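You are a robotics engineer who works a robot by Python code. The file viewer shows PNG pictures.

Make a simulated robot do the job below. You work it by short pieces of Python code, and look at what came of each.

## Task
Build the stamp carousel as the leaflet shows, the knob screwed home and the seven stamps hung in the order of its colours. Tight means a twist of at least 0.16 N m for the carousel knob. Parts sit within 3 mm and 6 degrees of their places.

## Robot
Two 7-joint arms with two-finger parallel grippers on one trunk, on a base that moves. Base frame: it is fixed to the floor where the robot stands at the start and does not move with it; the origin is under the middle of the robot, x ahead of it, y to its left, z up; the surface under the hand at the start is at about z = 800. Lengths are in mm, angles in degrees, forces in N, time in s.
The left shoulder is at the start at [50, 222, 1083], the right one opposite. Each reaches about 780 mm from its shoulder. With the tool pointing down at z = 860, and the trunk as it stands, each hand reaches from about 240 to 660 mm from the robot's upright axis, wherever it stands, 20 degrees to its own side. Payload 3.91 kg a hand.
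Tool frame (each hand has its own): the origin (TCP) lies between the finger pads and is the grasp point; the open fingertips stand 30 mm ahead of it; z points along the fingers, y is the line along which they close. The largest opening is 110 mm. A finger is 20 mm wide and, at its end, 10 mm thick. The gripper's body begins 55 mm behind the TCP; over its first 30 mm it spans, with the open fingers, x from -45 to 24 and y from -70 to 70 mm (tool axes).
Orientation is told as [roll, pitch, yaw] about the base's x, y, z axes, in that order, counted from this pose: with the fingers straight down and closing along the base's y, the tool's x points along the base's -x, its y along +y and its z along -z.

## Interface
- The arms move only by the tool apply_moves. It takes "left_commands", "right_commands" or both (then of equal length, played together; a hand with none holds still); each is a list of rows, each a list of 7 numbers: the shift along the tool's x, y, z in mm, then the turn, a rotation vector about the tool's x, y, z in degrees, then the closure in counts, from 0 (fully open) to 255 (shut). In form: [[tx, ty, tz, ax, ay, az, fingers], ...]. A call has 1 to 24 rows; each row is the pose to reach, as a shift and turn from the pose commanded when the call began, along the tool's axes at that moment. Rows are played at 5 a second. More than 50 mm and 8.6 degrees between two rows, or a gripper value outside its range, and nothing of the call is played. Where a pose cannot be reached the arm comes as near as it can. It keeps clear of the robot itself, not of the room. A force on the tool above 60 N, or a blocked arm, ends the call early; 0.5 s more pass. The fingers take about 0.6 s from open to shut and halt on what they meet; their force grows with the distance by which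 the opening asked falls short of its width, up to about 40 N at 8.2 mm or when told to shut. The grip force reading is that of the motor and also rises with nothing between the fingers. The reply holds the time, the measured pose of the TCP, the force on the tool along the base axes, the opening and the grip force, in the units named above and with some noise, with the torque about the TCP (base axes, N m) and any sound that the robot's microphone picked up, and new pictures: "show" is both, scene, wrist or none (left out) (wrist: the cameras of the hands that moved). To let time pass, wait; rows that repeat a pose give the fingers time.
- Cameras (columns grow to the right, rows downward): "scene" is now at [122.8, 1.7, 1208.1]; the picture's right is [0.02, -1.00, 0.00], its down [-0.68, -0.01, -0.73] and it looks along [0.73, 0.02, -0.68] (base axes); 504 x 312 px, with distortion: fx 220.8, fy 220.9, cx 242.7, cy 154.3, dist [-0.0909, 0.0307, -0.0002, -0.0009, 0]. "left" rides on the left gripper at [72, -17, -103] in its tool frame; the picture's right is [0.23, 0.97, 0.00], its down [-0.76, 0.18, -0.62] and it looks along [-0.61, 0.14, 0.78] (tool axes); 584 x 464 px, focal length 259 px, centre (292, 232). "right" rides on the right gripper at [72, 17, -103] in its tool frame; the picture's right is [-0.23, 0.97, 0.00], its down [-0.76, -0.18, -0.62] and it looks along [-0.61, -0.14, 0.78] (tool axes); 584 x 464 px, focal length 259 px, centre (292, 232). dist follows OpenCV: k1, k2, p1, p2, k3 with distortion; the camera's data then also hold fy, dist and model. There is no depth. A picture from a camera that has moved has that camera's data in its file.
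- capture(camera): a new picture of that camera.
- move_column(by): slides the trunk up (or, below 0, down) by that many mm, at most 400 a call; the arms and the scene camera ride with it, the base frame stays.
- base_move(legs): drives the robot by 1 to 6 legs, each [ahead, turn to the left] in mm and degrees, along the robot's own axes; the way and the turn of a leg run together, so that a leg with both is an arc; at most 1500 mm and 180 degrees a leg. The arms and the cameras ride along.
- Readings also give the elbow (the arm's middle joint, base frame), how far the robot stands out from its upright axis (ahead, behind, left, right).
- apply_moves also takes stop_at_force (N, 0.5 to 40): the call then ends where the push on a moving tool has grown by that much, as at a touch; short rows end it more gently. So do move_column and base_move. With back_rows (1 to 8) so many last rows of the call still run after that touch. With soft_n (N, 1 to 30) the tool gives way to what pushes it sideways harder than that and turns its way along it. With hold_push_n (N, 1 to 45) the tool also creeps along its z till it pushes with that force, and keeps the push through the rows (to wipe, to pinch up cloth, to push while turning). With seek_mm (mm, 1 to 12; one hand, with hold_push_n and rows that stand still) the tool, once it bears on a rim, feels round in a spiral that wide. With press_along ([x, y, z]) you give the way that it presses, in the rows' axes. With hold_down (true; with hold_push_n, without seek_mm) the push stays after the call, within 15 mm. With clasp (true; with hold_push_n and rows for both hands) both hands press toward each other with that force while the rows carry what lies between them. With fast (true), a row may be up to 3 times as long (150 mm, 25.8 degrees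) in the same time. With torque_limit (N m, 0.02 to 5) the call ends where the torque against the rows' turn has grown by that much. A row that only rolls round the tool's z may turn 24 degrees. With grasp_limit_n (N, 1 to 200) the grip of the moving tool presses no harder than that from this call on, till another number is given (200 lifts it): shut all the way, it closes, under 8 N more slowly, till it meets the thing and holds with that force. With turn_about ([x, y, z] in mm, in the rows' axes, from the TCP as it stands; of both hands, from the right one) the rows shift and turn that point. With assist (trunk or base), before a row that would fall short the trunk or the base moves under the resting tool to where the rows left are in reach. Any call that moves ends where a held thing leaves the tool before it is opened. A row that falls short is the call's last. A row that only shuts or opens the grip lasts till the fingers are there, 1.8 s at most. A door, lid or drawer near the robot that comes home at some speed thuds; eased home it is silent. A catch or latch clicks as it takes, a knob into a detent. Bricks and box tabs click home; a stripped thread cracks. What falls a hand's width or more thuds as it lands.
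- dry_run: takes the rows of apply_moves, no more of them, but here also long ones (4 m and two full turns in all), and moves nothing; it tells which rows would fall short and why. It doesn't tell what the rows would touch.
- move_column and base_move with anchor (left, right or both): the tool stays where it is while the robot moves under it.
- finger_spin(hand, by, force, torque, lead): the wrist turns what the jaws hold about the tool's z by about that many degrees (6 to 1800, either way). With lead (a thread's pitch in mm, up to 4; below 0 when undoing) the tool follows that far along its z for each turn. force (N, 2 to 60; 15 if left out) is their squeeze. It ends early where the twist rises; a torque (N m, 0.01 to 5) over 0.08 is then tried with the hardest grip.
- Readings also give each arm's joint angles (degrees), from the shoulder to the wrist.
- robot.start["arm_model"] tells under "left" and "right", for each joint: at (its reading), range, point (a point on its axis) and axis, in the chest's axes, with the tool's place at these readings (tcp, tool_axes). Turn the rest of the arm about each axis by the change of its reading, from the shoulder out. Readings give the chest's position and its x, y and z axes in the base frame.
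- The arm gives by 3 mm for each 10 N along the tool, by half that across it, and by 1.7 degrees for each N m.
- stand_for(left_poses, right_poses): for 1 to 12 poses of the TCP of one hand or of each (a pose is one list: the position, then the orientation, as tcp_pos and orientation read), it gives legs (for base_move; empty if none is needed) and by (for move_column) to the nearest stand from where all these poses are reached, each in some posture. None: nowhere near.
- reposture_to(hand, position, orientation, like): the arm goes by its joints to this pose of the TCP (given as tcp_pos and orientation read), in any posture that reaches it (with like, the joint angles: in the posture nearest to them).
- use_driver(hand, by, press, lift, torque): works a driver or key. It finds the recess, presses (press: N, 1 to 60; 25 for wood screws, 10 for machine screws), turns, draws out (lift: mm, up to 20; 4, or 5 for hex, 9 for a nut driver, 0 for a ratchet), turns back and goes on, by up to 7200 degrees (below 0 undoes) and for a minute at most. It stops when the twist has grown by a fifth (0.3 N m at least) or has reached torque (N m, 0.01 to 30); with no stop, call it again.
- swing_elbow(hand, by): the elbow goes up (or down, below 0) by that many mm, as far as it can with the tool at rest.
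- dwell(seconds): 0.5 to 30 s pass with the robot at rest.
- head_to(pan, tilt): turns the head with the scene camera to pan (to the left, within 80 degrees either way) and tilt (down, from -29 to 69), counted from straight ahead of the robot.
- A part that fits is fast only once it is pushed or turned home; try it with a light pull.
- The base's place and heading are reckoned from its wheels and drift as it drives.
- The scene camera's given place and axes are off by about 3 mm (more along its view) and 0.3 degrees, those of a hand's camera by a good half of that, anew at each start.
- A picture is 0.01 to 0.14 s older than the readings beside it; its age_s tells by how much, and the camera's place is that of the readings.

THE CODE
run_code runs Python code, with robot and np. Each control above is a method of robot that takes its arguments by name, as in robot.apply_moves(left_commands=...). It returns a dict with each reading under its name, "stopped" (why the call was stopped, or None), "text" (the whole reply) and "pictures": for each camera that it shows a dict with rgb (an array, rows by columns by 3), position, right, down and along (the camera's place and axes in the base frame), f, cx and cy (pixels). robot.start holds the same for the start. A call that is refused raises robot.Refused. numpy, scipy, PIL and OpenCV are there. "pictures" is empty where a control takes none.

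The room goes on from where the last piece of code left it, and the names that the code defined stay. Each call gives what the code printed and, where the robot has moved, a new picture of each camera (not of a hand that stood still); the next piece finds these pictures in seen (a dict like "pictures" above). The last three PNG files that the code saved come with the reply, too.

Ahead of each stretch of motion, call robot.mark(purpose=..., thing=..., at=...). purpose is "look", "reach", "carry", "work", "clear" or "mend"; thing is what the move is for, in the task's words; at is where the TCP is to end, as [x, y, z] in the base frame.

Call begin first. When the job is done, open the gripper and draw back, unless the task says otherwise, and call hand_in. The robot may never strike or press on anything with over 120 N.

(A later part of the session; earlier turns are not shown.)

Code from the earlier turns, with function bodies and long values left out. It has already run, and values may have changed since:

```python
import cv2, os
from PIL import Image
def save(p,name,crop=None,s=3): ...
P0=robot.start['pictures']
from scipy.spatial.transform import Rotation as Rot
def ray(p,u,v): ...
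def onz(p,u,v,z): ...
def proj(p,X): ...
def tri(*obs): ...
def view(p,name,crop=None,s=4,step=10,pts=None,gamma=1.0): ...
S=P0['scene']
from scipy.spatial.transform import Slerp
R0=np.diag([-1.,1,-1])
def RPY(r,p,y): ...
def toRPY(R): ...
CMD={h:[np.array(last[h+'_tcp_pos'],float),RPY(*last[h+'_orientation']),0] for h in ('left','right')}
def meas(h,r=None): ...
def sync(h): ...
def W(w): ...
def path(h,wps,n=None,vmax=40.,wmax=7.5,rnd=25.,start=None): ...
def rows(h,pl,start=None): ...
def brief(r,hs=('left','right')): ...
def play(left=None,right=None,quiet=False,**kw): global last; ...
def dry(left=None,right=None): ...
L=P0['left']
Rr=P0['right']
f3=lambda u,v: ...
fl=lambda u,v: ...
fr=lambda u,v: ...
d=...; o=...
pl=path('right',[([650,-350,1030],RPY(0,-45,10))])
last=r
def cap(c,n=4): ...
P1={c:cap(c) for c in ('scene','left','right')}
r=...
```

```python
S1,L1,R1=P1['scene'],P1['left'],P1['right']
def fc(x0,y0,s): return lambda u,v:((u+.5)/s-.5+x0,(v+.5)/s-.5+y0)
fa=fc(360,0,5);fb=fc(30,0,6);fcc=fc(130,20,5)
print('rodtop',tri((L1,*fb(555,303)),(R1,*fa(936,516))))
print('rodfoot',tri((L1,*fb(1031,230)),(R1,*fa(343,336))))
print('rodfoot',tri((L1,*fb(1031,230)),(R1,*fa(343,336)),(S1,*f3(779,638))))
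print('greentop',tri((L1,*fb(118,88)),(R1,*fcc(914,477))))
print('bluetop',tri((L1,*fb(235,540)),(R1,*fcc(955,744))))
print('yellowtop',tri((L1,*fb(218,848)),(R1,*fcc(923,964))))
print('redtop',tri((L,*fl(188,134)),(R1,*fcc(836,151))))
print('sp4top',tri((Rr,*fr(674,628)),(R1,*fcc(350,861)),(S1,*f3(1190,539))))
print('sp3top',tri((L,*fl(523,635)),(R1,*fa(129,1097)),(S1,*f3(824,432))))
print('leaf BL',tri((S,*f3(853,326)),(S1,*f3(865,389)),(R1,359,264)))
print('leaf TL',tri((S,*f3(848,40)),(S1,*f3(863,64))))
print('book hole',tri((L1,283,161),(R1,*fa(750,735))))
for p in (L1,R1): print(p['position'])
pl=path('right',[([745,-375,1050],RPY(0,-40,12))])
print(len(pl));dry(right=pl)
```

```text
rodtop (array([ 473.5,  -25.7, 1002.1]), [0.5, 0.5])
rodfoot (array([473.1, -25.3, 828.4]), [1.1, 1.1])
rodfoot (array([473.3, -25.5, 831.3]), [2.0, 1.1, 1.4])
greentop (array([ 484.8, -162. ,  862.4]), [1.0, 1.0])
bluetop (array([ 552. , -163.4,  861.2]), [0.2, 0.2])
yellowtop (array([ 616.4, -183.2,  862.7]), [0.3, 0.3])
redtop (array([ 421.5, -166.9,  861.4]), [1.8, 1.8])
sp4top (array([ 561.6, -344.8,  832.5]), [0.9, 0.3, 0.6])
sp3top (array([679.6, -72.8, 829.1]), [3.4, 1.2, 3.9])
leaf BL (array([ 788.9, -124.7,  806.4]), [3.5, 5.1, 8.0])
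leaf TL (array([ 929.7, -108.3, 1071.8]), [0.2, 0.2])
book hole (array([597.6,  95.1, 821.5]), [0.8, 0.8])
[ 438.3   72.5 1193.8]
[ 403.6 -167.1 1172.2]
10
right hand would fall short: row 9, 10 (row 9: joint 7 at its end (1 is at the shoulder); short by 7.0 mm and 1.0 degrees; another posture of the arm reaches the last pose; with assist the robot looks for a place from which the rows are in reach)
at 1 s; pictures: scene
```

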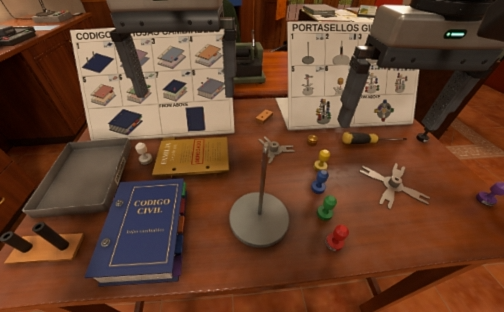

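```python
AM=robot.start['arm_model']
def FK(h,q,chest=None):
    m=AM[h]; R=np.eye(3); t=np.zeros(3); pts=[]
    for i in range(7):
        a=np.array(m['axis'][i]);p=np.array(m['point'][i])
        pts.append(R@p+t)
        Ri=Rot.from_rotvec(a/np.linalg.norm(a)*np.radians(q[i]-m['at'][i])).as_matrix()
        t=t+R@(p-Ri@p); R=R@Ri
    c=np.array(last['chest position']) if chest is None else np.array(chest)
    return R@np.array(m['tcp'])+t+c, R@np.array(m['tool_axes']).T, np.array(pts)+c
from scipy.optimize import least_squares
def IK(h,p,R,q0,chest=None,w=0.02):
    lo,hi=np.array(AM[h]['range']).T; q0=np.array(q0,float)
    def f(q):
        a,B,_=FK(h,q,chest)
        return np.r_[a-p,3*Rot.from_matrix(B@R.T).as_rotvec(degrees=True),w*(q-q0)]
    s=least_squares(f,np.clip(q0,lo+.01,hi-.01),bounds=(lo,hi))
    return s.x,np.linalg.norm(s.fun[:6])
def track(h,pl,q0=None,chest=None):
    q=np.array(last[h+'_joint angles'] if q0 is None else q0); worst=0
    for p,R,g in pl:
        q,e=IK(h,p,R,q,chest); worst=max(worst,e)
    return q,worst
for h in ('left','right'): print(FK(h,last[h+'_joint angles'])[0])
for pos,o in [([745,-375,1050],(0,-40,12)),([745,-375,1050],(0,-40,25)),([740,-360,1050],(0,-40,0)),([740,-350,1050],(10,-40,12)),([740,-350,1050],(-10,-40,12)),([720,-340,1050],(0,-40,12))]:
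    pl=path('right',[(pos,RPY(*o))]); print(pos,o,track('right',pl)); dry(right=pl)
```

```text
[ 508.7   88.6 1089.1]
[ 474.6 -183.2 1067.8]
[745, -375, 1050] (0, -40, 12) (array([ 106. ,   55. ,  -93.8,   71.6,  -90. ,   61.4, -172. ]), np.float64(8.490295721416276))
right hand would fall short: row 9, 10 (row 9: joint 7 at its end (1 is at the shoulder); short by 7.0 mm and 1.0 degrees; another posture of the arm reaches the last pose; with assist the robot looks for a place from which the rows are in reach)
[745, -375, 1050] (0, -40, 25) (array([ 109.1,   57.4,  -99.2,   77.5,  -90. ,   56.5, -172. ]), np.float64(42.16515889531891))
right hand would fall short: row 8, 9, 10 (row 8: joint 7 at its end (1 is at the shoulder); short by 31.0 mm and 5.0 degrees; another posture of the arm reaches the last pose; with assist the robot looks for a place from which the rows are in reach)
[740, -360, 1050] (0, -40, 0) (array([  91.2,   52.3,  -69.4,   75.8, -109.8,   73.9, -157.9]), np.float64(0.001640350178263316))
every row is in reach
[740, -350, 1050] (10, -40, 12) (array([  96. ,   55.3,  -77.8,   73.5,  -90. ,   65.6, -172. ]), np.float64(19.467903026634193))
right hand would fall short: row 9, 10 (row 9: joint 7 at its end (1 is at the shoulder); short by 26.0 mm and 4.0 degrees; another posture of the arm reaches the last pose; with assist the robot looks for a place from which the rows are in reach)
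[740, -350, 1050] (-10, -40, 12) (array([  92. ,   51.9,  -71.3,   78.3, -112.6,   73.8, -162.9]), np.float64(0.0016345579567377893))
every row is in reach
[720, -340, 1050] (0, -40, 12) (array([  88.8,   55.4,  -66.1,   80.7, -102.8,   73.3, -168.2]), np.float64(0.0021040593958324347))
every row is in reach
at 1 s; pictures: scene
```

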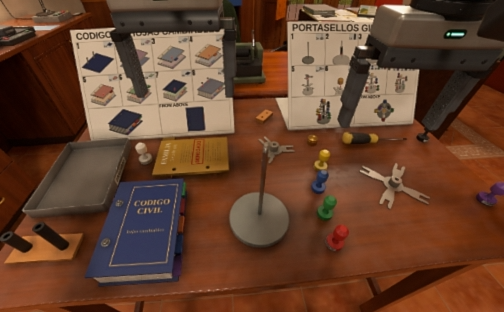

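```python
MNT={}
for h in ('left','right'):
    p,R=meas(h,robot.start); c=P0[h]
    MNT[h]=dict(position=R.T@(c['position']-p),right=R.T@c['right'],down=R.T@c['down'],along=R.T@c['along'])
    print(h,MNT[h]['position'],[np.round(MNT[h][k],4).tolist() for k in('right','down','along')])
def camat(h,p,R):
    m=MNT[h]; return dict(position=np.array(p)+R@m['position'],right=R@m['right'],down=R@m['down'],along=R@m['along'],f=258.8,cx=292.,cy=232.)
leaf=np.array([[792,-126,803],[840,-558,803],[978,-542,1072],[930,-110,1072]],float)
ims=[]
for pos,o in [([740,-350,1050],(0,-40,0)),([740,-330,1030],(0,-45,0)),([750,-330,1060],(-10,-35,12)),([760,-330,1020],(-8,-42,5))]:
    pl=path('right',[(pos,RPY(*o))]); print(pos,o,track('right',pl))
    im=R1['rgb'].copy(); c=camat('right',pos,RPY(*o))
    for a in np.linspace(0,1,5):
        cv2.polylines(im,[proj(c,[leaf[0]*(1-a)+leaf[1]*a,leaf[3]*(1-a)+leaf[2]*a]).astype(np.int32)],False,(0,255,0))
    for a in (0,.31,.61,.91,1):
        cv2.polylines(im,[proj(c,[leaf[0]*(1-a)+leaf[3]*a,leaf[1]*(1-a)+leaf[2]*a]).astype(np.int32)],False,(0,255,0))
    ims.append(im)
Image.fromarray(np.vstack([np.hstack(ims[:2]),np.hstack(ims[2:])])).save('a.png')
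```

```text
left [  71.7  -18.3 -103.5] [[0.2257, 0.9742, -0.0016], [-0.7627, 0.1757, -0.6225], [-0.6061, 0.1418, 0.7827]]
right [  71.2   17.1 -104.5] [[-0.226, 0.9741, -0.003], [-0.7603, -0.1783, -0.6246], [-0.609, -0.1389, 0.781]]
[740, -350, 1050] (0, -40, 0) (array([  91.3,   51.6,  -69.7,   76.8, -110.3,   74.2, -156.3]), np.float64(0.0015526834847687974))
[740, -330, 1030] (0, -45, 0) (array([  87.6,   53.7,  -70.8,   84.3, -115.7,   67.8, -149. ]), np.float64(0.0014836813346774695))
[750, -330, 1060] (-10, -35, 12) (array([  95.7,   45.1,  -73. ,   70.8, -111.1,   79.5, -164.8]), np.float64(0.0018909019967269381))
[760, -330, 1020] (-8, -42, 5) (array([  89.6,   48.1,  -74.3,   77.3, -118.5,   70. , -152.2]), np.float64(0.0015329894837395456))
at 1 s; pictures: a.png
```

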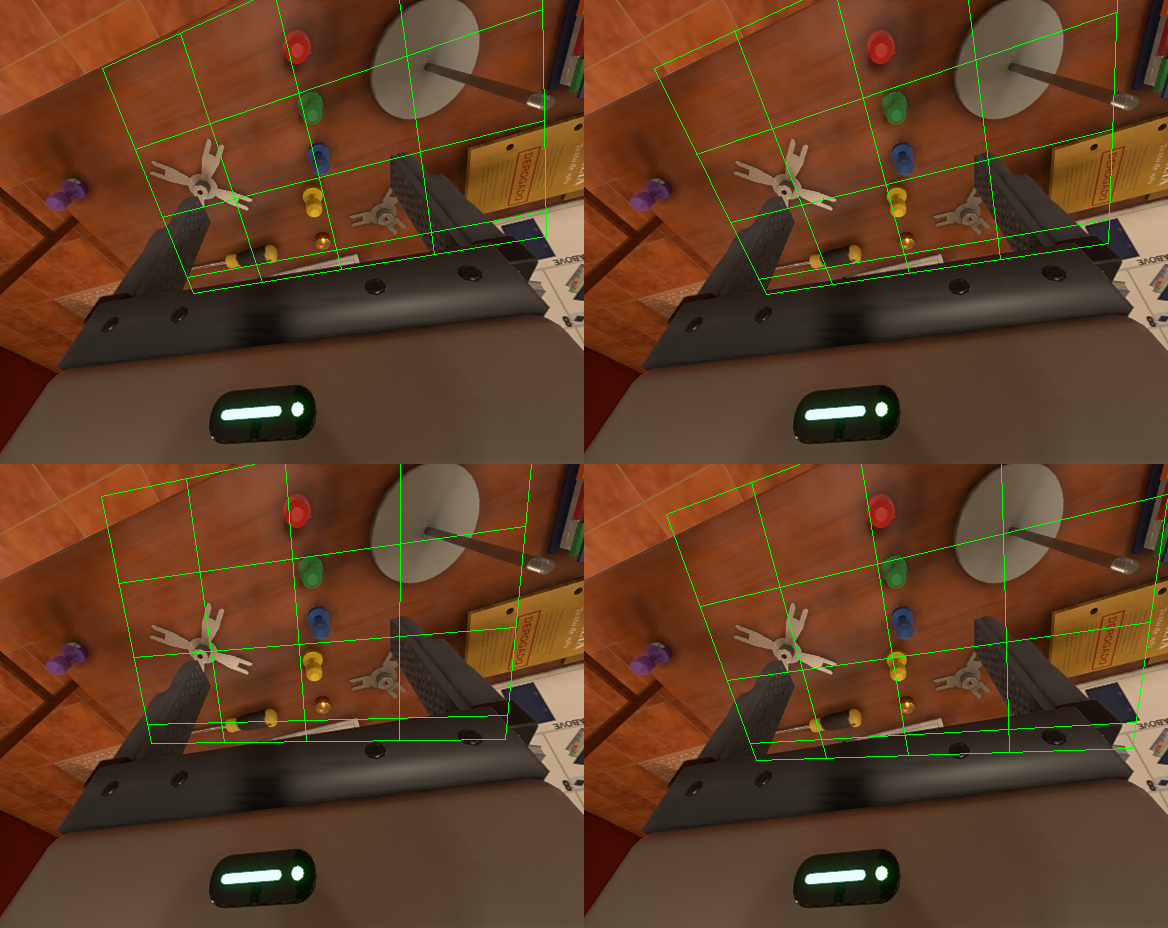

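```python
def tcp_from_cam(h,p):
    m=MNT[h]; A=np.stack([p[k] for k in('right','down','along')],1); B=np.stack([m[k] for k in('right','down','along')],1)
    U,_,V=np.linalg.svd(A@B.T); R=U@V
    return p['position']-R@m['position'],R
for h in ('left','right'):
    p,R=tcp_from_cam(h,P1[h]); print(h,p,toRPY(R)); CMD[h][0]=p; CMD[h][1]=RPY(0,0,0)
tg=[740,-357,1050]
robot.mark(purpose='look',thing='leaflet',at=tg)
play(right=path('right',[(tg,RPY(0,-40,0))]))
P2={c:cap(c,6) for c in ('scene','right')}
im=P2['right']['rgb'][:300,80:570][::-1,::-1]
view(np.ascontiguousarray(im),'a.png',s=3,step=0)
view(P2['scene'],'s.png',s=3,step=20)
```

```text
left [ 510.1   90.6 1090.4] [-0.1 -0.1  0.1]
right [ 474.7 -184.4 1067.7] [-0.1  0.  -0. ]
resync right [3.2 2.5 0.2]
t 4.0 stopped: None
  right [743.2, -354.5, 1050.2] [0.0, -40.0, 0.3] F [-1.0, 0.6, -0.3] M [0.0, 0.01, 0.04] w 110.1 gf 0.0 q [97.0, 52.8, -79.0, 75.9, -105.4, 70.2, -156.3]
   right joints allow a turn about the tool's z of : [330.0, -10.0]
at 4 s; pictures: scene, right, a.png, s.png
```

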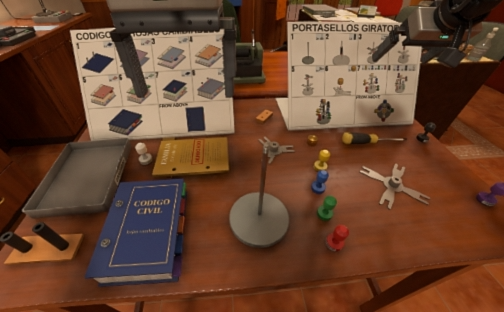

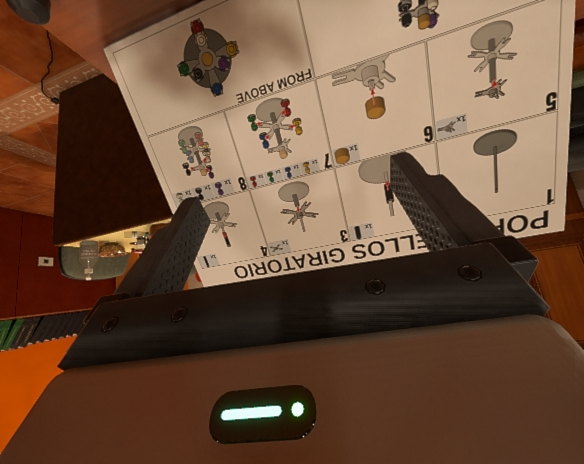

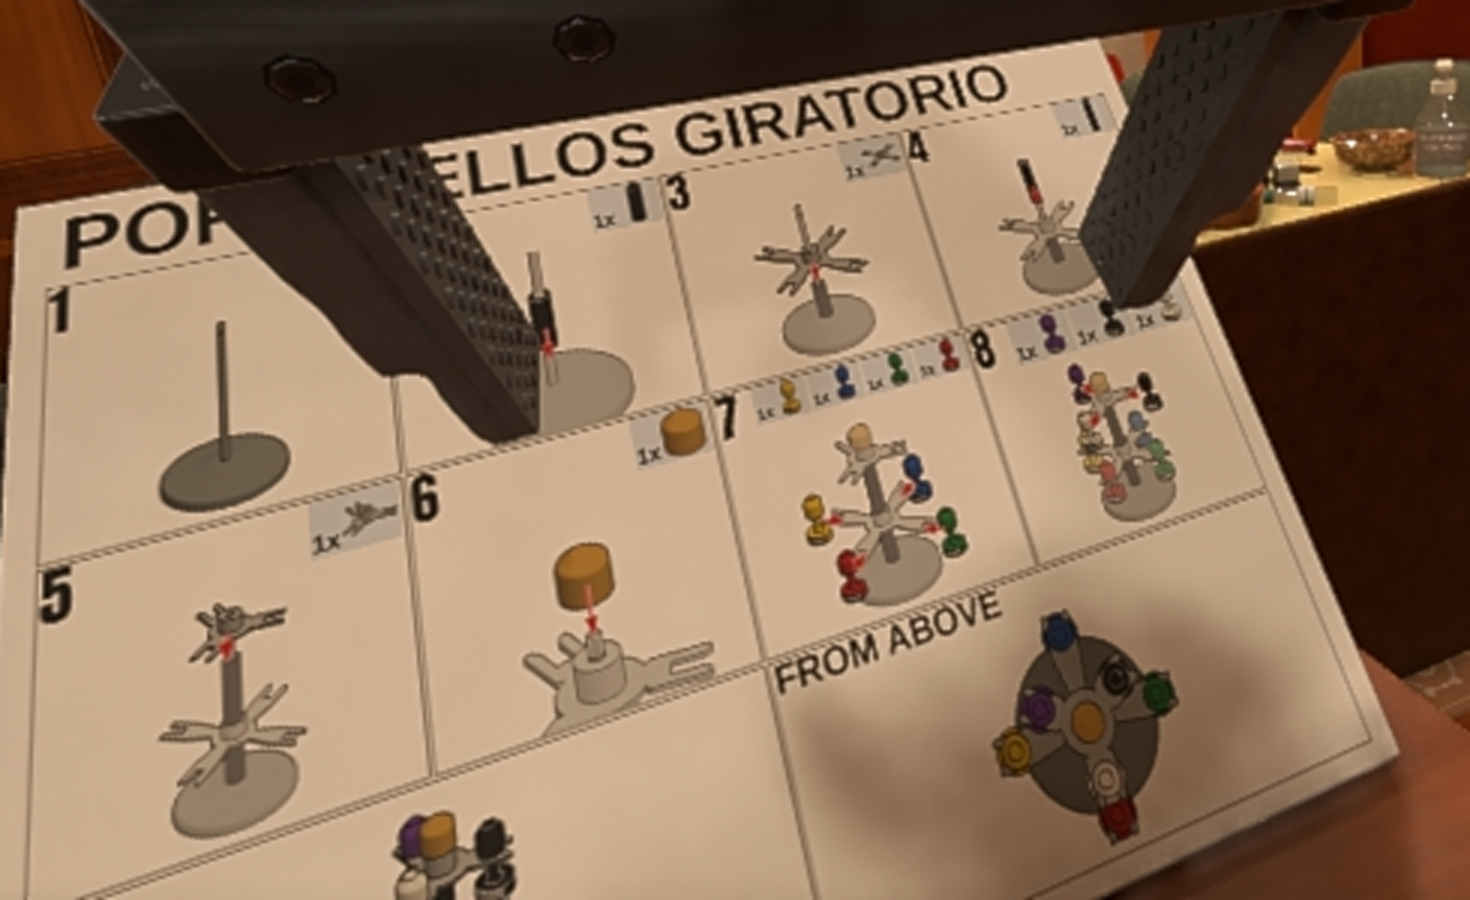

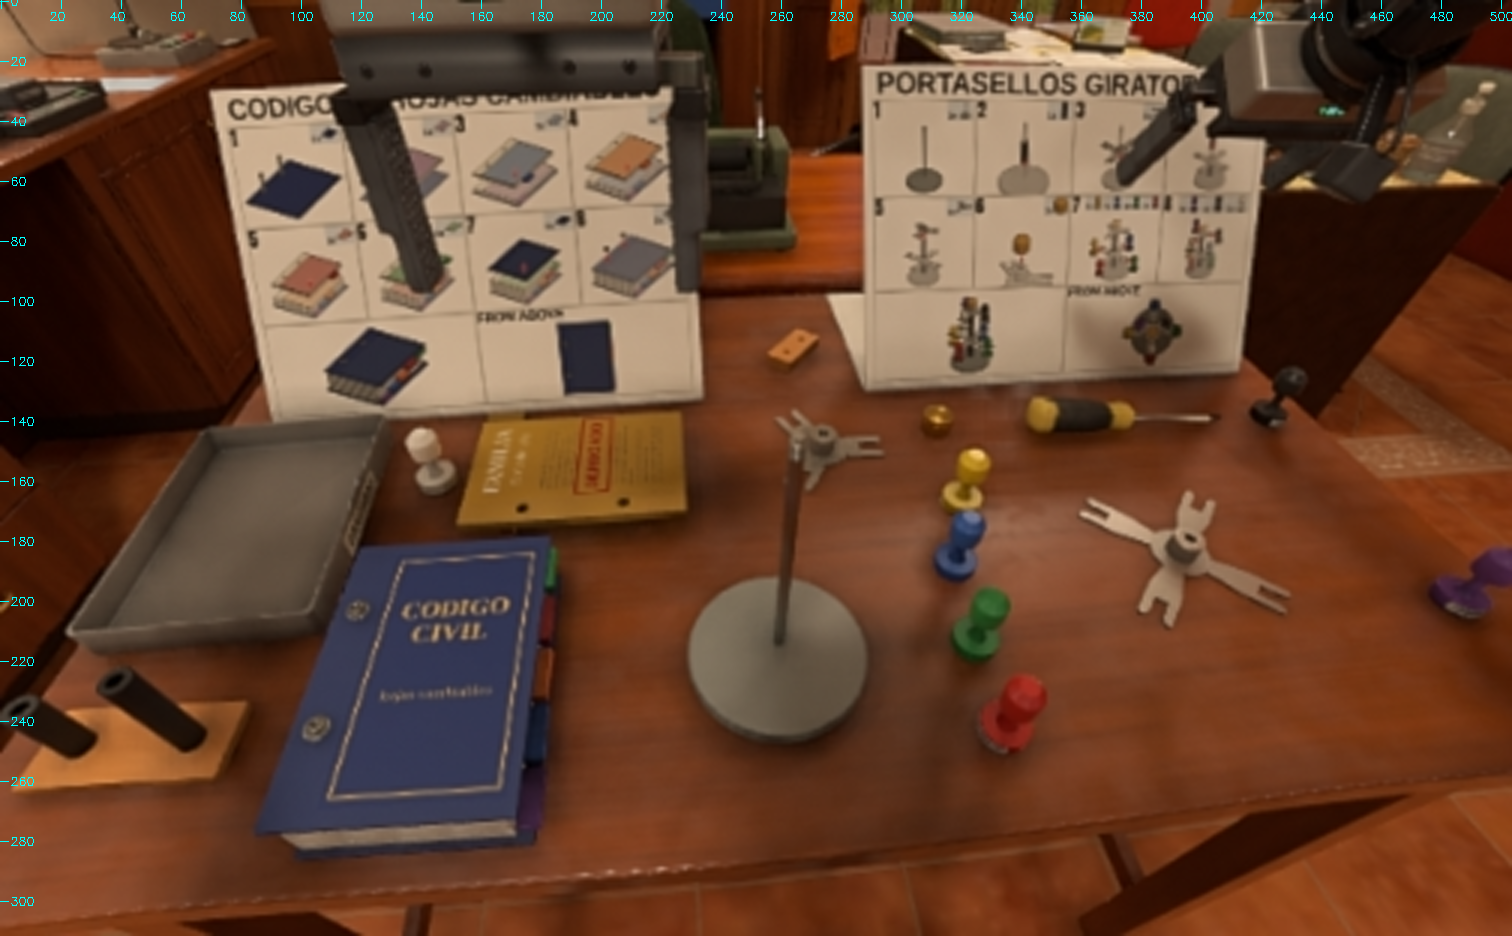

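```python
print(last['text'])
p,R=tcp_from_cam('right',P2['right']); print(p,toRPY(R)); print(FK('right',last['right_joint angles'])[0])
print(seen['right']['position'],P2['right']['position'],seen['scene']['position'],P2['scene']['position'],S1['position'])
g=lambda u,v:(569-((u+.5)/3-.5),299-((v+.5)/3-.5))
# grid points in leaflet coords (mm-ish)
src=np.float32([g(46,290),g(1104,95),g(1371,741),g(39,568),g(1265,490),g(768,663),g(712,396),g(664,175),g(434,775),g(405,475)])
cw,ch=105,88
dst=np.float32([(0,0),(4*cw,0),(4*cw,3*ch),(0,ch),(4*cw,2*ch),(2*cw,2*ch),(2*cw,ch),(2*cw,0),(cw,2*ch),(cw,ch)])
H,_=cv2.findHomography(src,dst*4+20)
rect=cv2.warpPerspective(P2['right']['rgb'],H,(4*4*cw+40,4*3*ch+40),flags=cv2.INTER_CUBIC)
Image.fromarray(rect).save('a.png')
view(rect,'b.png',crop=(1050,720,1500,1090),s=2.5,step=0,gamma=.7)
```

```text
time: 4.0
left_tcp_pos: [511.2, 88.2, 1090.1]
left_orientation: [-0.1, 0.0, 0.1]
left_wrist_force: [-0.2, 0.2, -0.1]
left_moment: [0.05, 0.01, -0.01]
left_gripper_width: 110.0
left_grasp_force: 0.1
left_joint angles: [123.3, 28.7, -94.5, 96.9, 120.5, -97.9, 69.3]
left_elbow: [393.0, 346.2, 1231.2]
right_tcp_pos: [743.2, -354.5, 1050.2]
right_orientation: [0.0, -40.0, 0.3]
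right_wrist_force: [-1.0, 0.6, -0.3]
right_moment: [0.0, 0.01, 0.04]
right_gripper_width: 110.1
right_grasp_force: 0.0
right_joint angles: [97.0, 52.8, -79.0, 75.9, -105.4, 70.2, -156.3]
right_elbow: [358.0, -446.0, 1110.1]
right joints allow a turn about the tool's z of: [330.0, -10.0]
trunk travel left (down, up): [-325.0, 157.0]
robot x, y, heading: [117.9, 0.3, 0.2]
stands out: [653.0, 293.0, 408.0, 510.0]
chest position: [115.5, 0.4, 1082.4]
chest axes: [[1.0, 0.0006, 0.0], [-0.0006, 1.0, 0.0], [0.0, 0.0, 1.0]]
head pan, tilt: [1.2, 43.2]
[ 743.6 -354.8 1048.7] [  0.  -39.8   0.2]
[ 741.4 -354.5 1049. ]
[ 621.9 -338.2 1083.4] [ 621.9 -338.2 1083.4] [ 239.4    1.9 1208.1] [ 239.4    1.9 1208.1] [ 239.2    1.9 1208.1]
at 4 s; pictures: a.png, b.png
```

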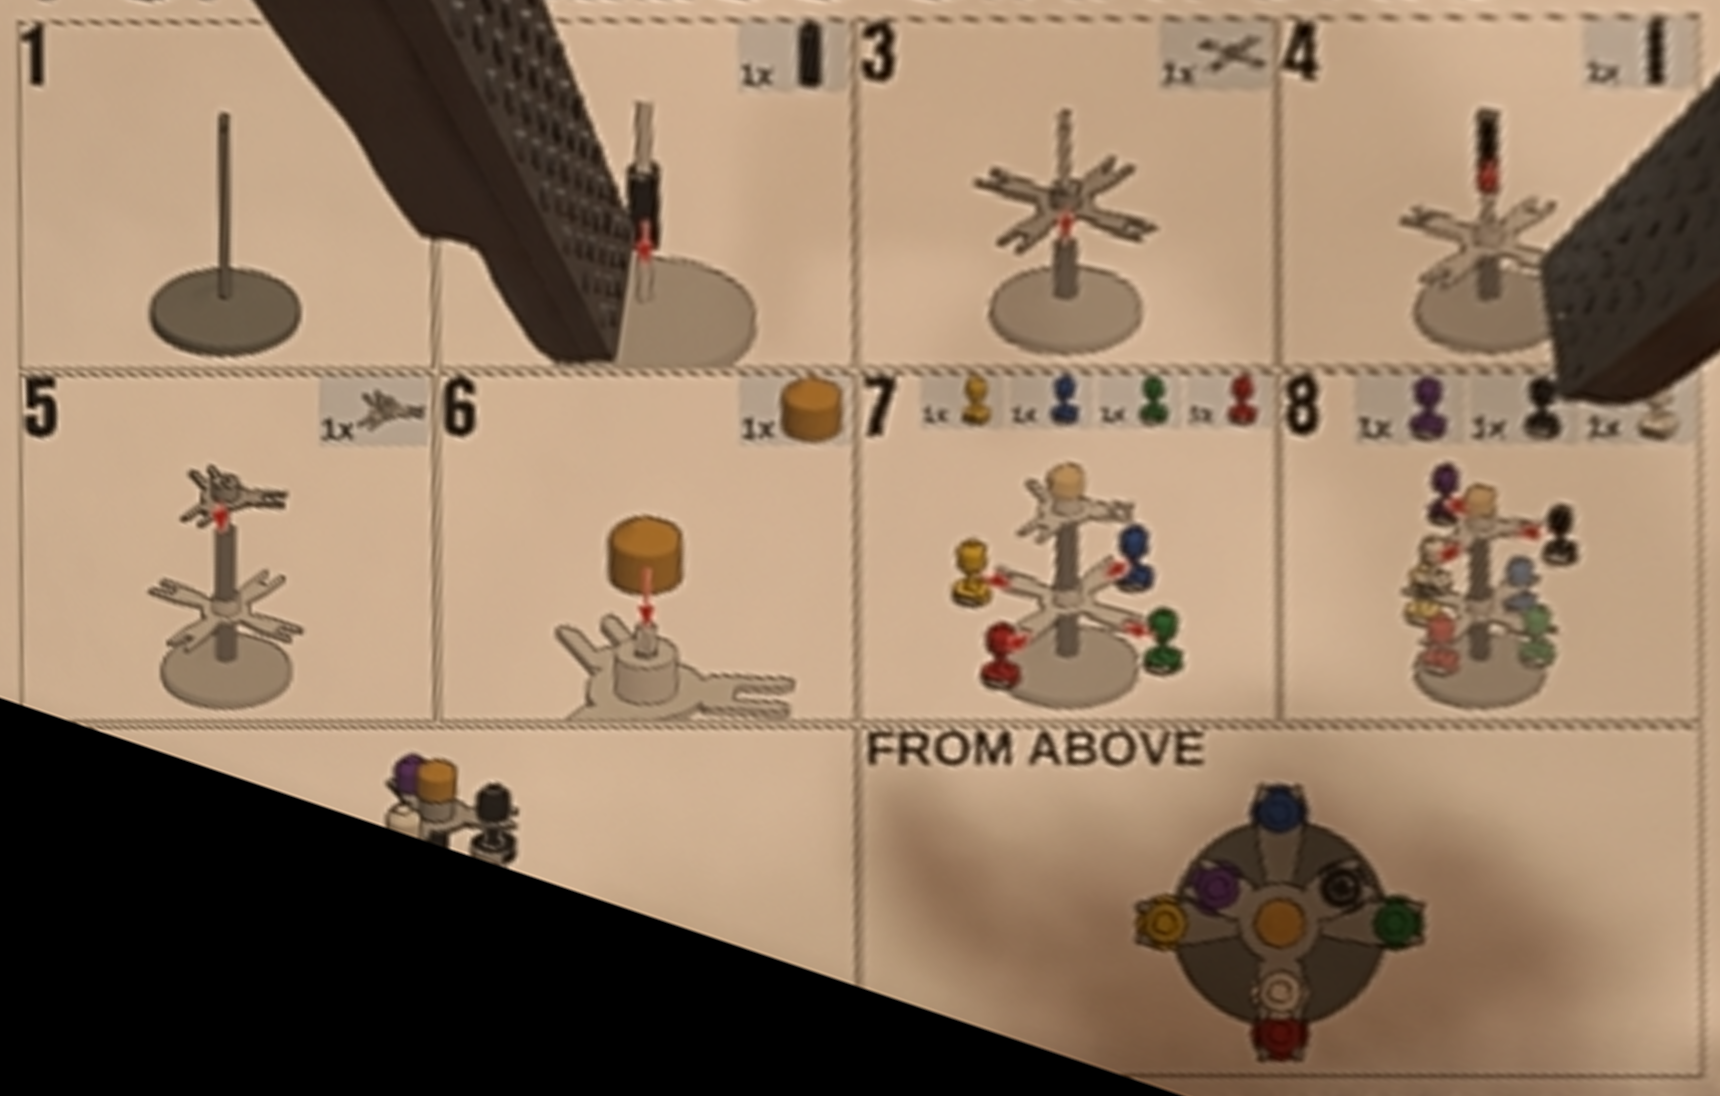

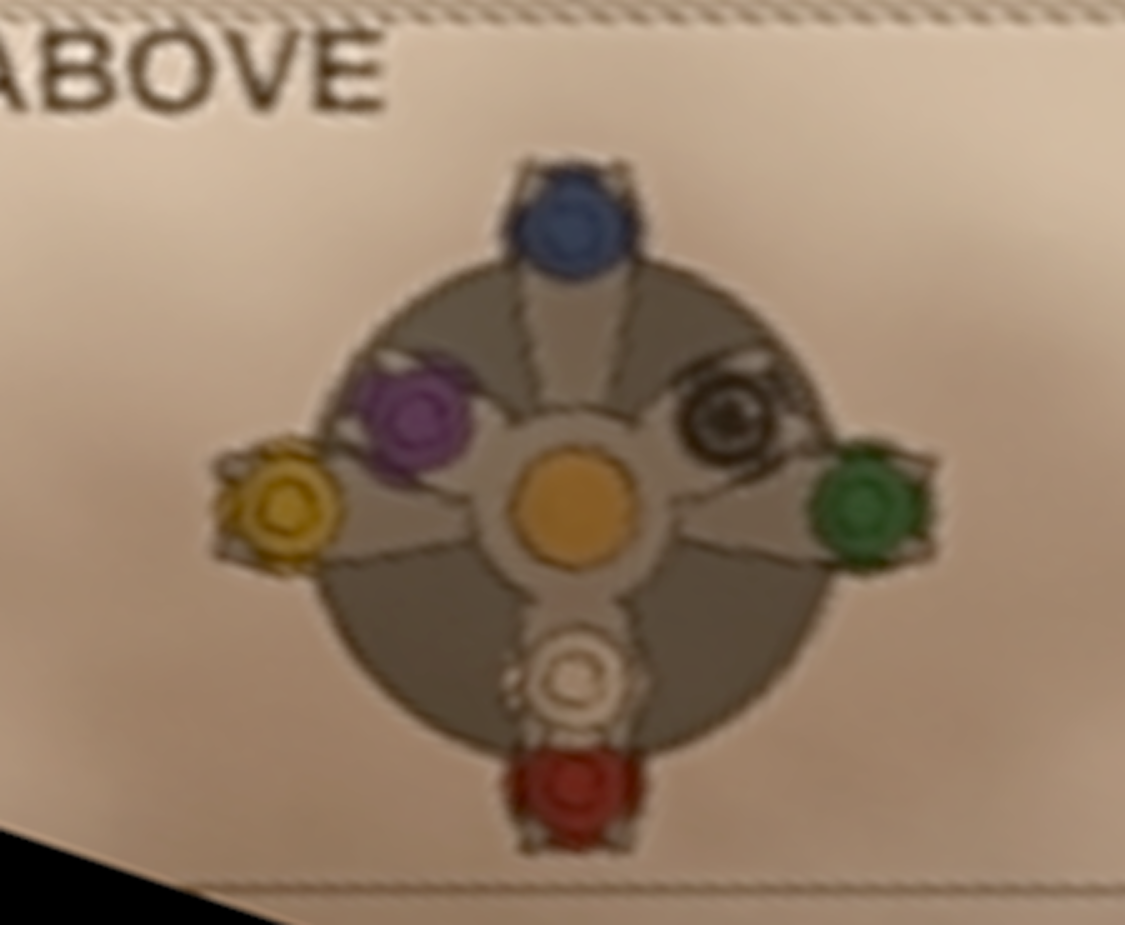

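```python
L2=cap('left'); print(L2['position'],L1['position'],tcp_from_cam('left',L2)[0], L2['along'].tolist(),L1['along'].tolist())
def shift(a,b,crop):
    x0,y0,x1,y1=crop
    A=cv2.cvtColor(a['rgb'][y0:y1,x0:x1],cv2.COLOR_RGB2GRAY).astype(np.float32);B=cv2.cvtColor(b['rgb'][y0:y1,x0:x1],cv2.COLOR_RGB2GRAY).astype(np.float32)
    M=np.eye(2,3,dtype=np.float32); cc,M=cv2.findTransformECC(A,B,M,cv2.MOTION_TRANSLATION); return np.round(M[:,2],2).tolist(),cc
print(shift(L1,L2,(100,20,200,70)),shift(L1,L2,(330,10,480,150)))
print(proj(L1,[473.5,-25.7,1002]),proj(L2,[473.5,-25.7,1002]))
for h in ('left','right'):
    print(h,P0[h]['position'],robot.start[h+'_tcp_pos'])
```

```text
[ 438.6   72.6 1193.9] [ 438.3   72.5 1193.8] [ 510.5   90.7 1090.5] [0.6072, 0.141, -0.782] [0.6068, 0.141, -0.7823]
([0.0, -0.6499999761581421], 0.9937626935537064) ([0.09000000357627869, -0.4399999976158142], 0.9826765664535924)
[[122.  51.]] [[121.9  50.1]]
left [ 321.7   70.2 1193.5] [393.4, 88.4, 1090.0]
right [ 288.5 -166.5 1173.1] [359.7, -183.6, 1068.6]
at 4 s; pictures: none, as the robot has not moved
```

```python
def ortho(p,c,z,half=100,s=4):
    n=int(2*half*s); i,j=np.mgrid[0:n,0:n]
    X=np.stack([c[0]+half-(i+.5)/s,c[1]+half-(j+.5)/s,np.full(i.shape,z,float)],-1)
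    uv=proj(p,X.reshape(-1,3)).reshape(n,n,2).astype(np.float32)
    im=cv2.remap(p['rgb'],uv[...,0],uv[...,1],cv2.INTER_CUBIC)
    for k in range(-int(half)//10*10,int(half)+1,10):
        q=int((half-k)*s); col=(0,255,255)
        cv2.line(im,(q,0),(q,6),col); cv2.line(im,(0,q),(6,q),col)
        if k%20==0: cv2.putText(im,'%d'%round(c[1]+k),(q-14,18),0,.38,col); cv2.putText(im,'%d'%round(c[0]+k),(8,q+4),0,.38,col)
    return im
def sheet(ims,name,cols=3):
    h=max(i.shape[0] for i in ims);w=max(i.shape[1] for i in ims)
    ims=[np.pad(i,((0,h-i.shape[0]),(0,w-i.shape[1]),(0,0))) for i in ims]
    while len(ims)%cols: ims.append(np.zeros_like(ims[0]))
    Image.fromarray(np.vstack([np.hstack(ims[k:k+cols]) for k in range(0,len(ims),cols)])).save(name)
S2=P2['scene']
sheet([ortho(p,(560,-345),810,100,3) for p in (Rr,R1,S2)]+[ortho(p,(680,-70),810,100,3) for p in (L,R1,S2)],'a.png')
sheet([ortho(p,(475,-25),815,100,3) for p in (L,L1,R1,Rr,S,S2)],'b.png')
```

```text
at 4 s; pictures: a.png, b.png
```

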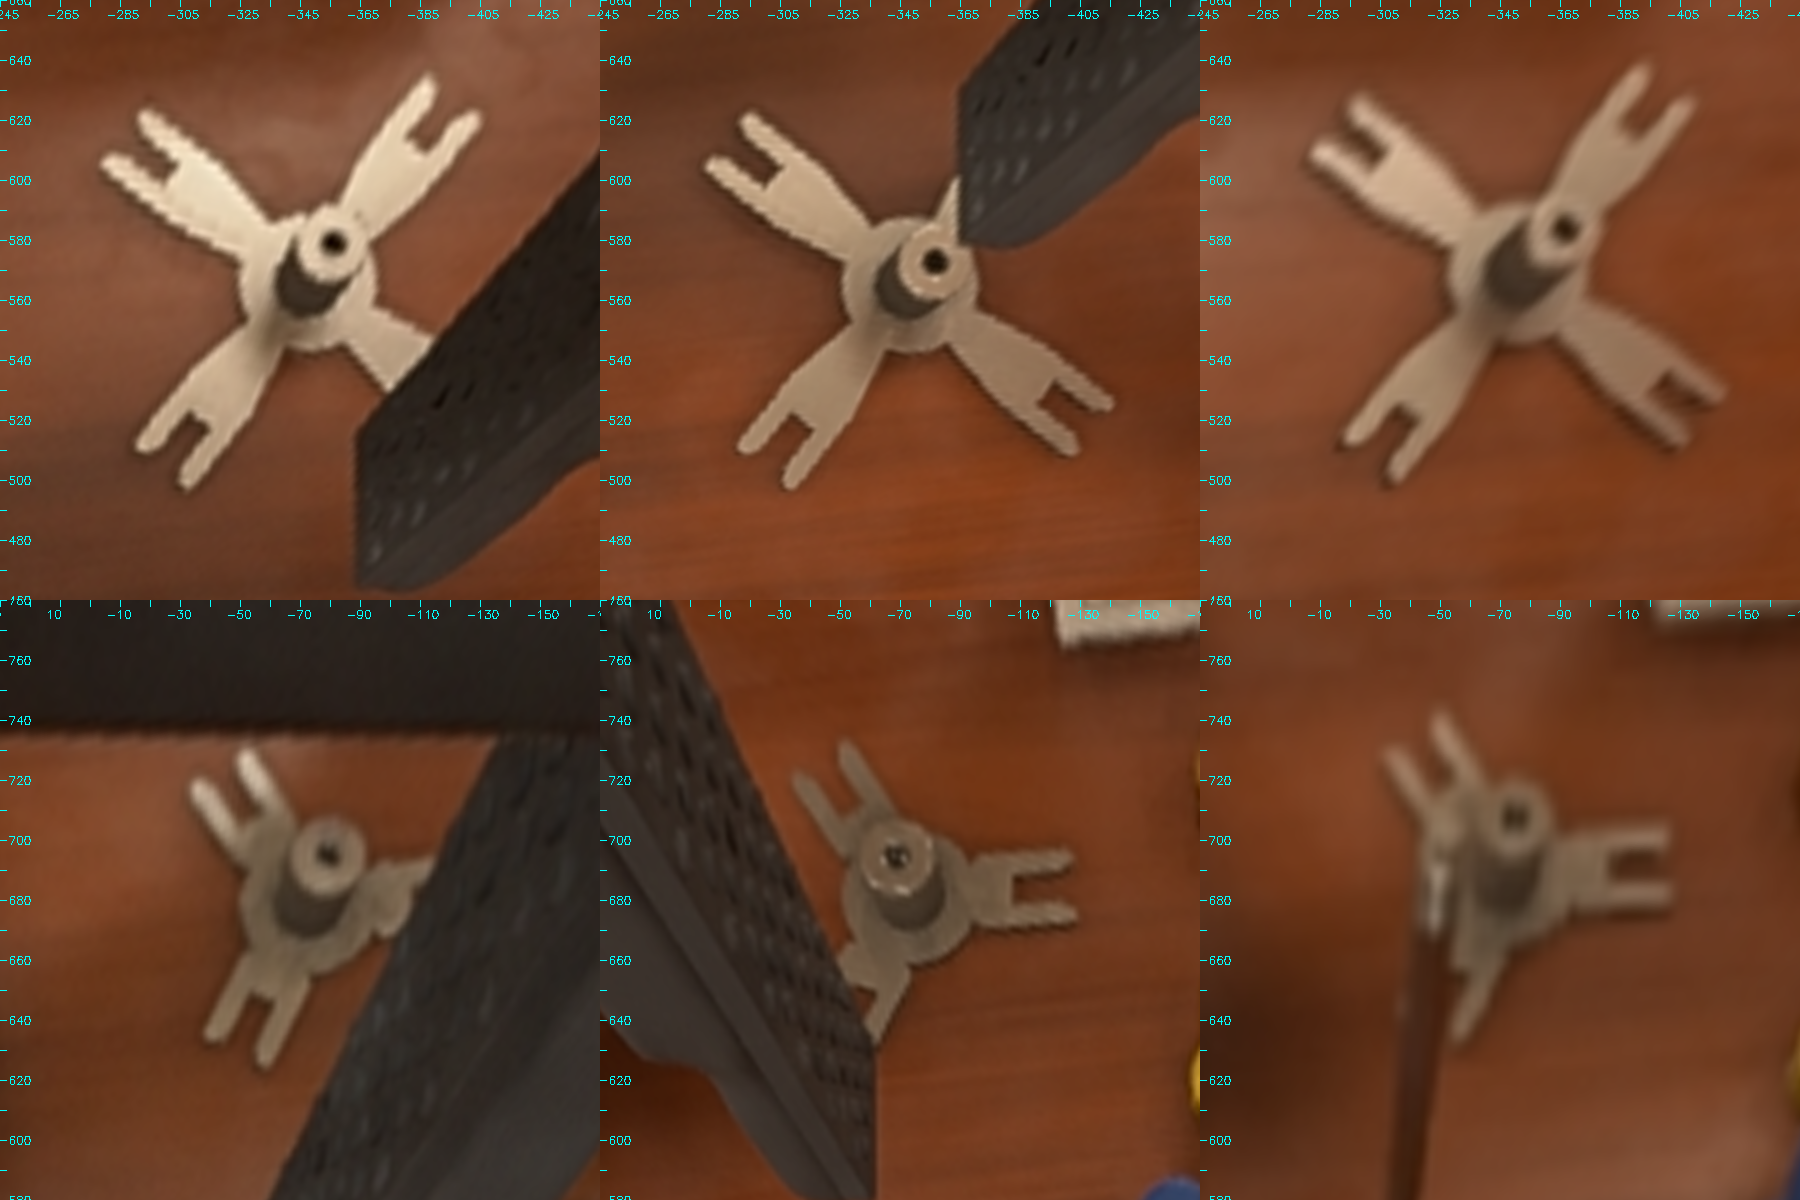

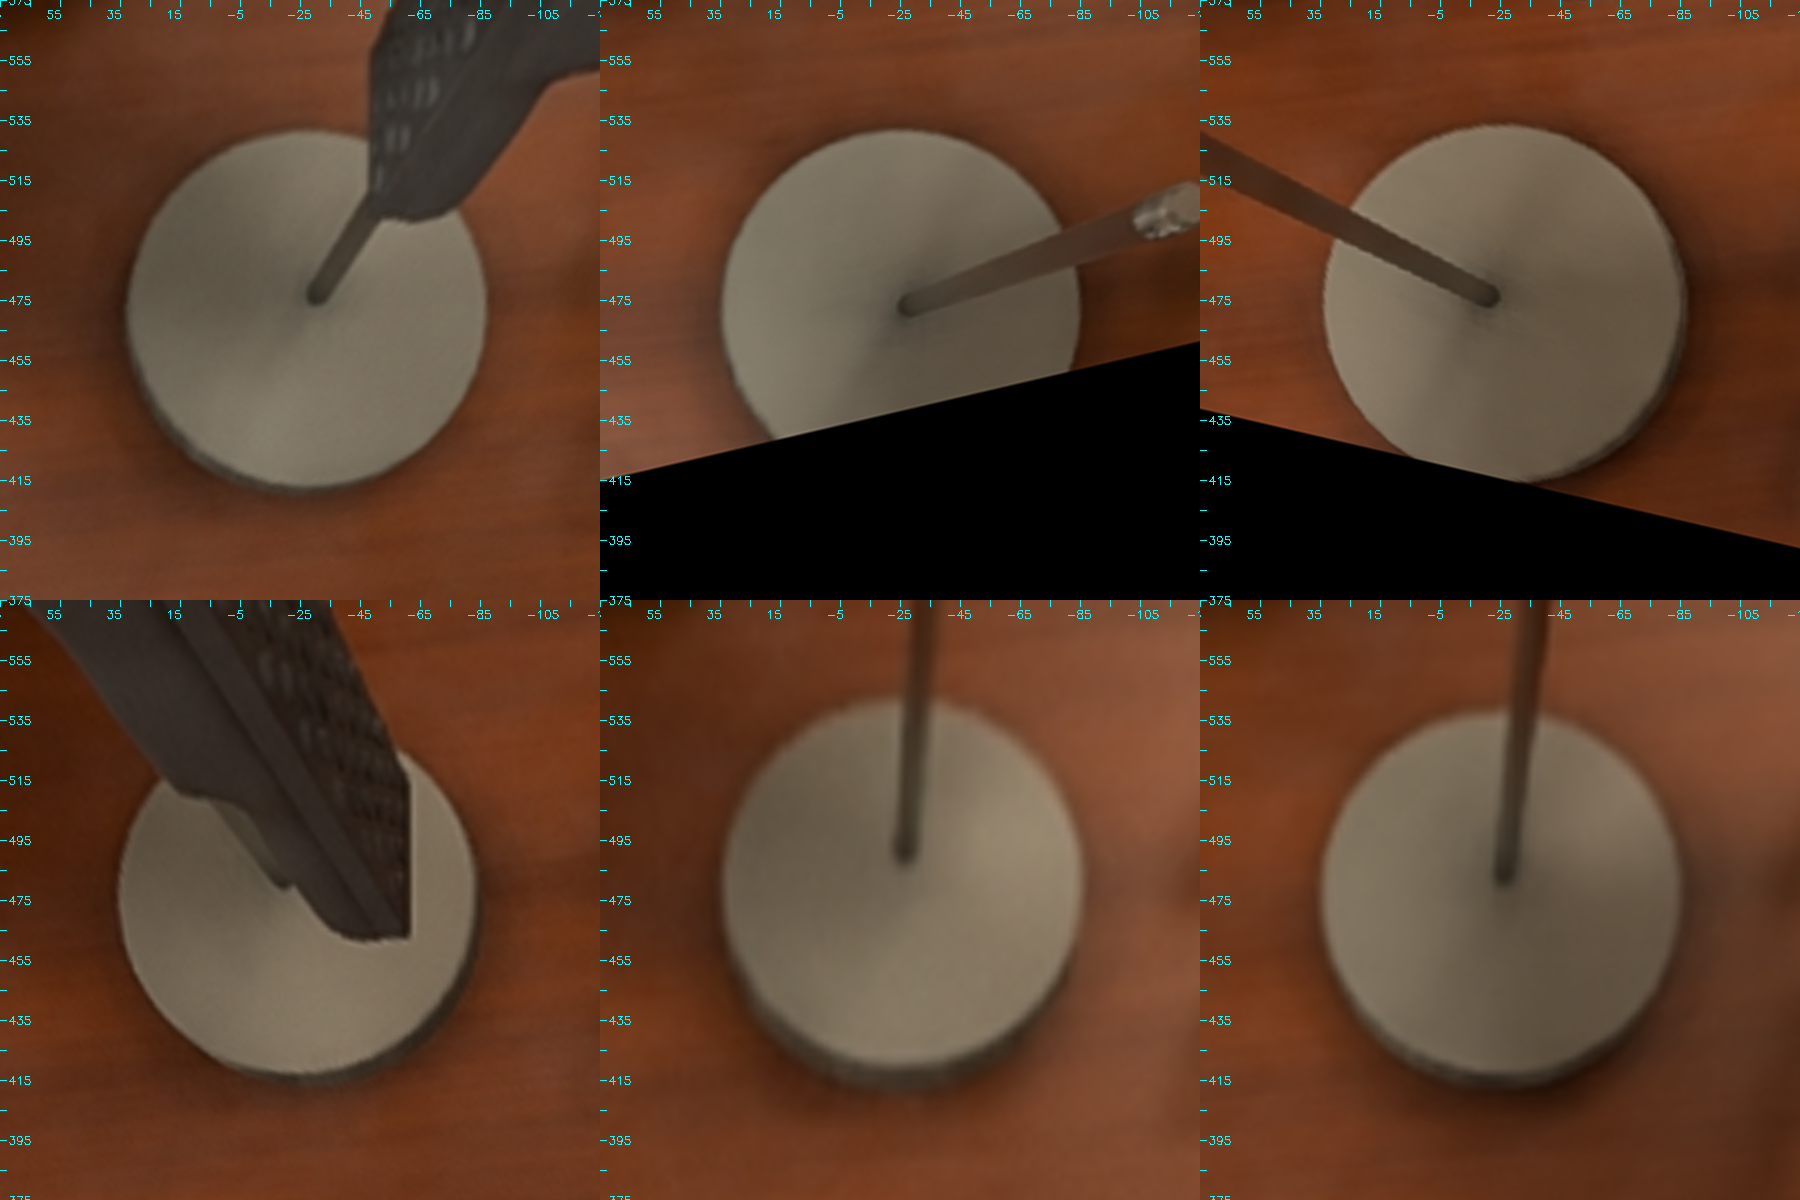

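```python
def lean(phi,th,side='b'):
    return RPY(0,-th,phi-180) if side=='b' else RPY(0,th,phi)
def margin(h,q):
    lo,hi=np.array(AM[h]['range']).T; m=np.minimum(q-lo,hi-q); return m
def IKm(h,p,R,q0,chest=None):
    lo,hi=np.array(AM[h]['range']).T; q0=np.array(q0,float)
    def f(q):
        a,B,_=FK(h,q,chest)
        m=np.minimum(q-lo,hi-q)
        return np.r_[a-p,3*Rot.from_matrix(B@R.T).as_rotvec(degrees=True),0.01*(q-q0),0.01*np.maximum(25-m,0)]
    s=least_squares(f,np.clip(q0,lo+.01,hi-.01),bounds=(lo,hi),xtol=1e-5,ftol=1e-5)
    return s.x,np.linalg.norm(s.fun[:6])
def chain(h,wps,q0=None,start=None,chest=None):
    q=np.array(last[h+'_joint angles'] if q0 is None else q0,float); st=start or CMD[h]; res=[]
    for w in wps:
        pl=path(h,[w],start=st,vmax=100,wmax=20); worst=0;mm=999
        for p,R,g in pl:
            q,e=IKm(h,p,R,q,chest); worst=max(worst,e); mm=min(mm,margin(h,q).min())
        st=list(pl[-1]); res.append((q.round(),round(worst,1),round(mm)))
    return res
import time
t0=time.time()
for phi in (90,120,150,180):
    r=chain('left',[([390,405,900],lean(phi,50)),([390,405,858],),([400,390,1045],),([473,-25,1045],lean(100,50)),([473,-25,865],)])
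    print(phi); [print('   ',x) for x in r]
print(time.time()-t0)
```

```text
90
    (array([ 112.,  107., -117.,  101.,  132.,  -90.,  -96.]), np.float64(0.0), 15)
    (array([ 110.,  105., -124.,   99.,  133.,  -84., -103.]), np.float64(0.0), 23)
    (array([ 118.,  101.,  -96.,  102.,  141., -103.,  -73.]), np.float64(0.0), 12)
    (array([ 121.,   39., -106.,  123.,  114.,  -31.,   -1.]), np.float64(0.0), 14)
    (array([  94.,   37., -115.,  123.,   64.,  -20.,   20.]), np.float64(0.0), 18)
120
    (array([ 122.,  126., -117.,  115.,  120.,  -78.,  -69.]), np.float64(0.0), 8)
    (array([ 121.,  125., -124.,  112.,  119.,  -72.,  -76.]), np.float64(0.0), 21)
    (array([124., 115., -94., 116., 130., -89., -48.]), np.float64(0.0), 22)
    (array([ 117.,   40., -102.,  123.,  110.,  -34.,    1.]), np.float64(0.0), 8)
    (array([  92.,   37., -112.,  123.,   65.,  -22.,   17.]), np.float64(0.0), 18)
150
    (array([ 112.,  137., -112.,  131.,  105.,  -56.,  -42.]), np.float64(3.8), 0)
    (array([ 107.,  135., -119.,  128.,  106.,  -45.,  -49.]), np.float64(0.0), 11)
    (array([105., 126., -77., 132., 119., -68., -23.]), np.float64(0.0), 11)
    (array([100.,  40., -83., 123.,  99., -47.,   6.]), np.float64(0.0), 0)
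    (array([ 78.,  40., -98., 123.,  68., -33.,   8.]), np.float64(0.0), 18)
180
    (array([  77.,  133., -102.,  144.,   58.,  -22.,   26.]), np.float64(29.8), 0)
    (array([  89.,  133., -119.,  143.,   40.,  -25.,   33.]), np.float64(6.1), 0)
    (array([ 72., 137., -56., 144., 104., -44.,  15.]), np.float64(17.2), 0)
    (array([-47., 145.,  61., 123., 130., -22., -13.]), np.float64(25.0), 0)
    (array([-66., 147.,  45., 126.,  36.,  -5.,  57.]), np.float64(29.8), 0)
5.121443748474121
at 4 s; pictures: none, as the robot has not moved
```

```python
def box(x0,x1,y0,y1,z0,z1,n=12):
    C=np.array([[x,y,z] for x in(x0,x1) for y in(y0,y1) for z in(z0,z1)],float); pts=[]
    for i in range(8):
        for j in range(i):
            if (C[i]!=C[j]).sum()==1: pts+=list(np.linspace(C[i],C[j],n))
    return np.array(pts)
def camhouse(h,a=22,b=22,d0=-28,d1=2,n=8):
    m=MNT[h]; B=box(-a,a,-b,b,d0,d1,n); return m['position']+B@np.array([m['right'],m['down'],m['along']])
p,R=meas('right')
pts=np.vstack([box(-45,24,-70,70,-85,-55),camhouse('right'),box(-10,10,55,65,-55,30),box(-10,10,-65,-55,-55,30)])@R.T+p
view(S2,'a.png',crop=(360,0,504,80),s=10,pts=proj(S2,pts),gamma=.6)
print('book corner',tri((L,*fl(1308,167)),(S2,*f3(257,832))),tri((L,*fl(903,534)),(S2,*f3(550,537)),(L1,325,137)))
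print('book screw',tri((L,*fl(1218,304)),(L1,464,16.5),(S2,*f3(315,727))))
print('tubeL top',tri((L,*fl(1464,405)),(S,*f3(234,520)),(S2,*f3(116,682)),(L1,569,57)))
print('tubeS top',tri((L,*fl(1574,401)),(S,*f3(153,550)),(S2,*f3(21,710))))
print('block corner',tri((L,*fl(1302,382)),(S,*f3(326,561)),(S2,*f3(249,702)),(L1,487,70)))
print('counter',onz(S,*f3(140,540),0),onz(S,*f3(230,405),0))
view(L1,'b.png',crop=(460,0,584,110),s=8)
view(L,'c.png',crop=(420,110,550,190),s=10)
```

```text
book corner (array([336. , 240.1, 860.4]), [0.6, 0.6]) (array([538.7, 136.5, 851.4]), [3.2, 2.4, 3.6])
book screw (array([391.6, 236. , 857.8]), [2.5, 1.6, 1.0])
tubeL top (array([399.1, 339.6, 889.3]), [1.8, 1.1, 0.8, 1.6])
tubeS top (array([390.6, 405.4, 866.8]), [1.0, 1.1, 0.4])
block corner (array([424.7, 316.8, 816.1]), [2.2, 0.8, 0.3, 1.3])
counter [1101.4 1492.1    0. ] [1643.5 1575.8    0. ]
at 4 s; pictures: a.png, b.png, c.png
```

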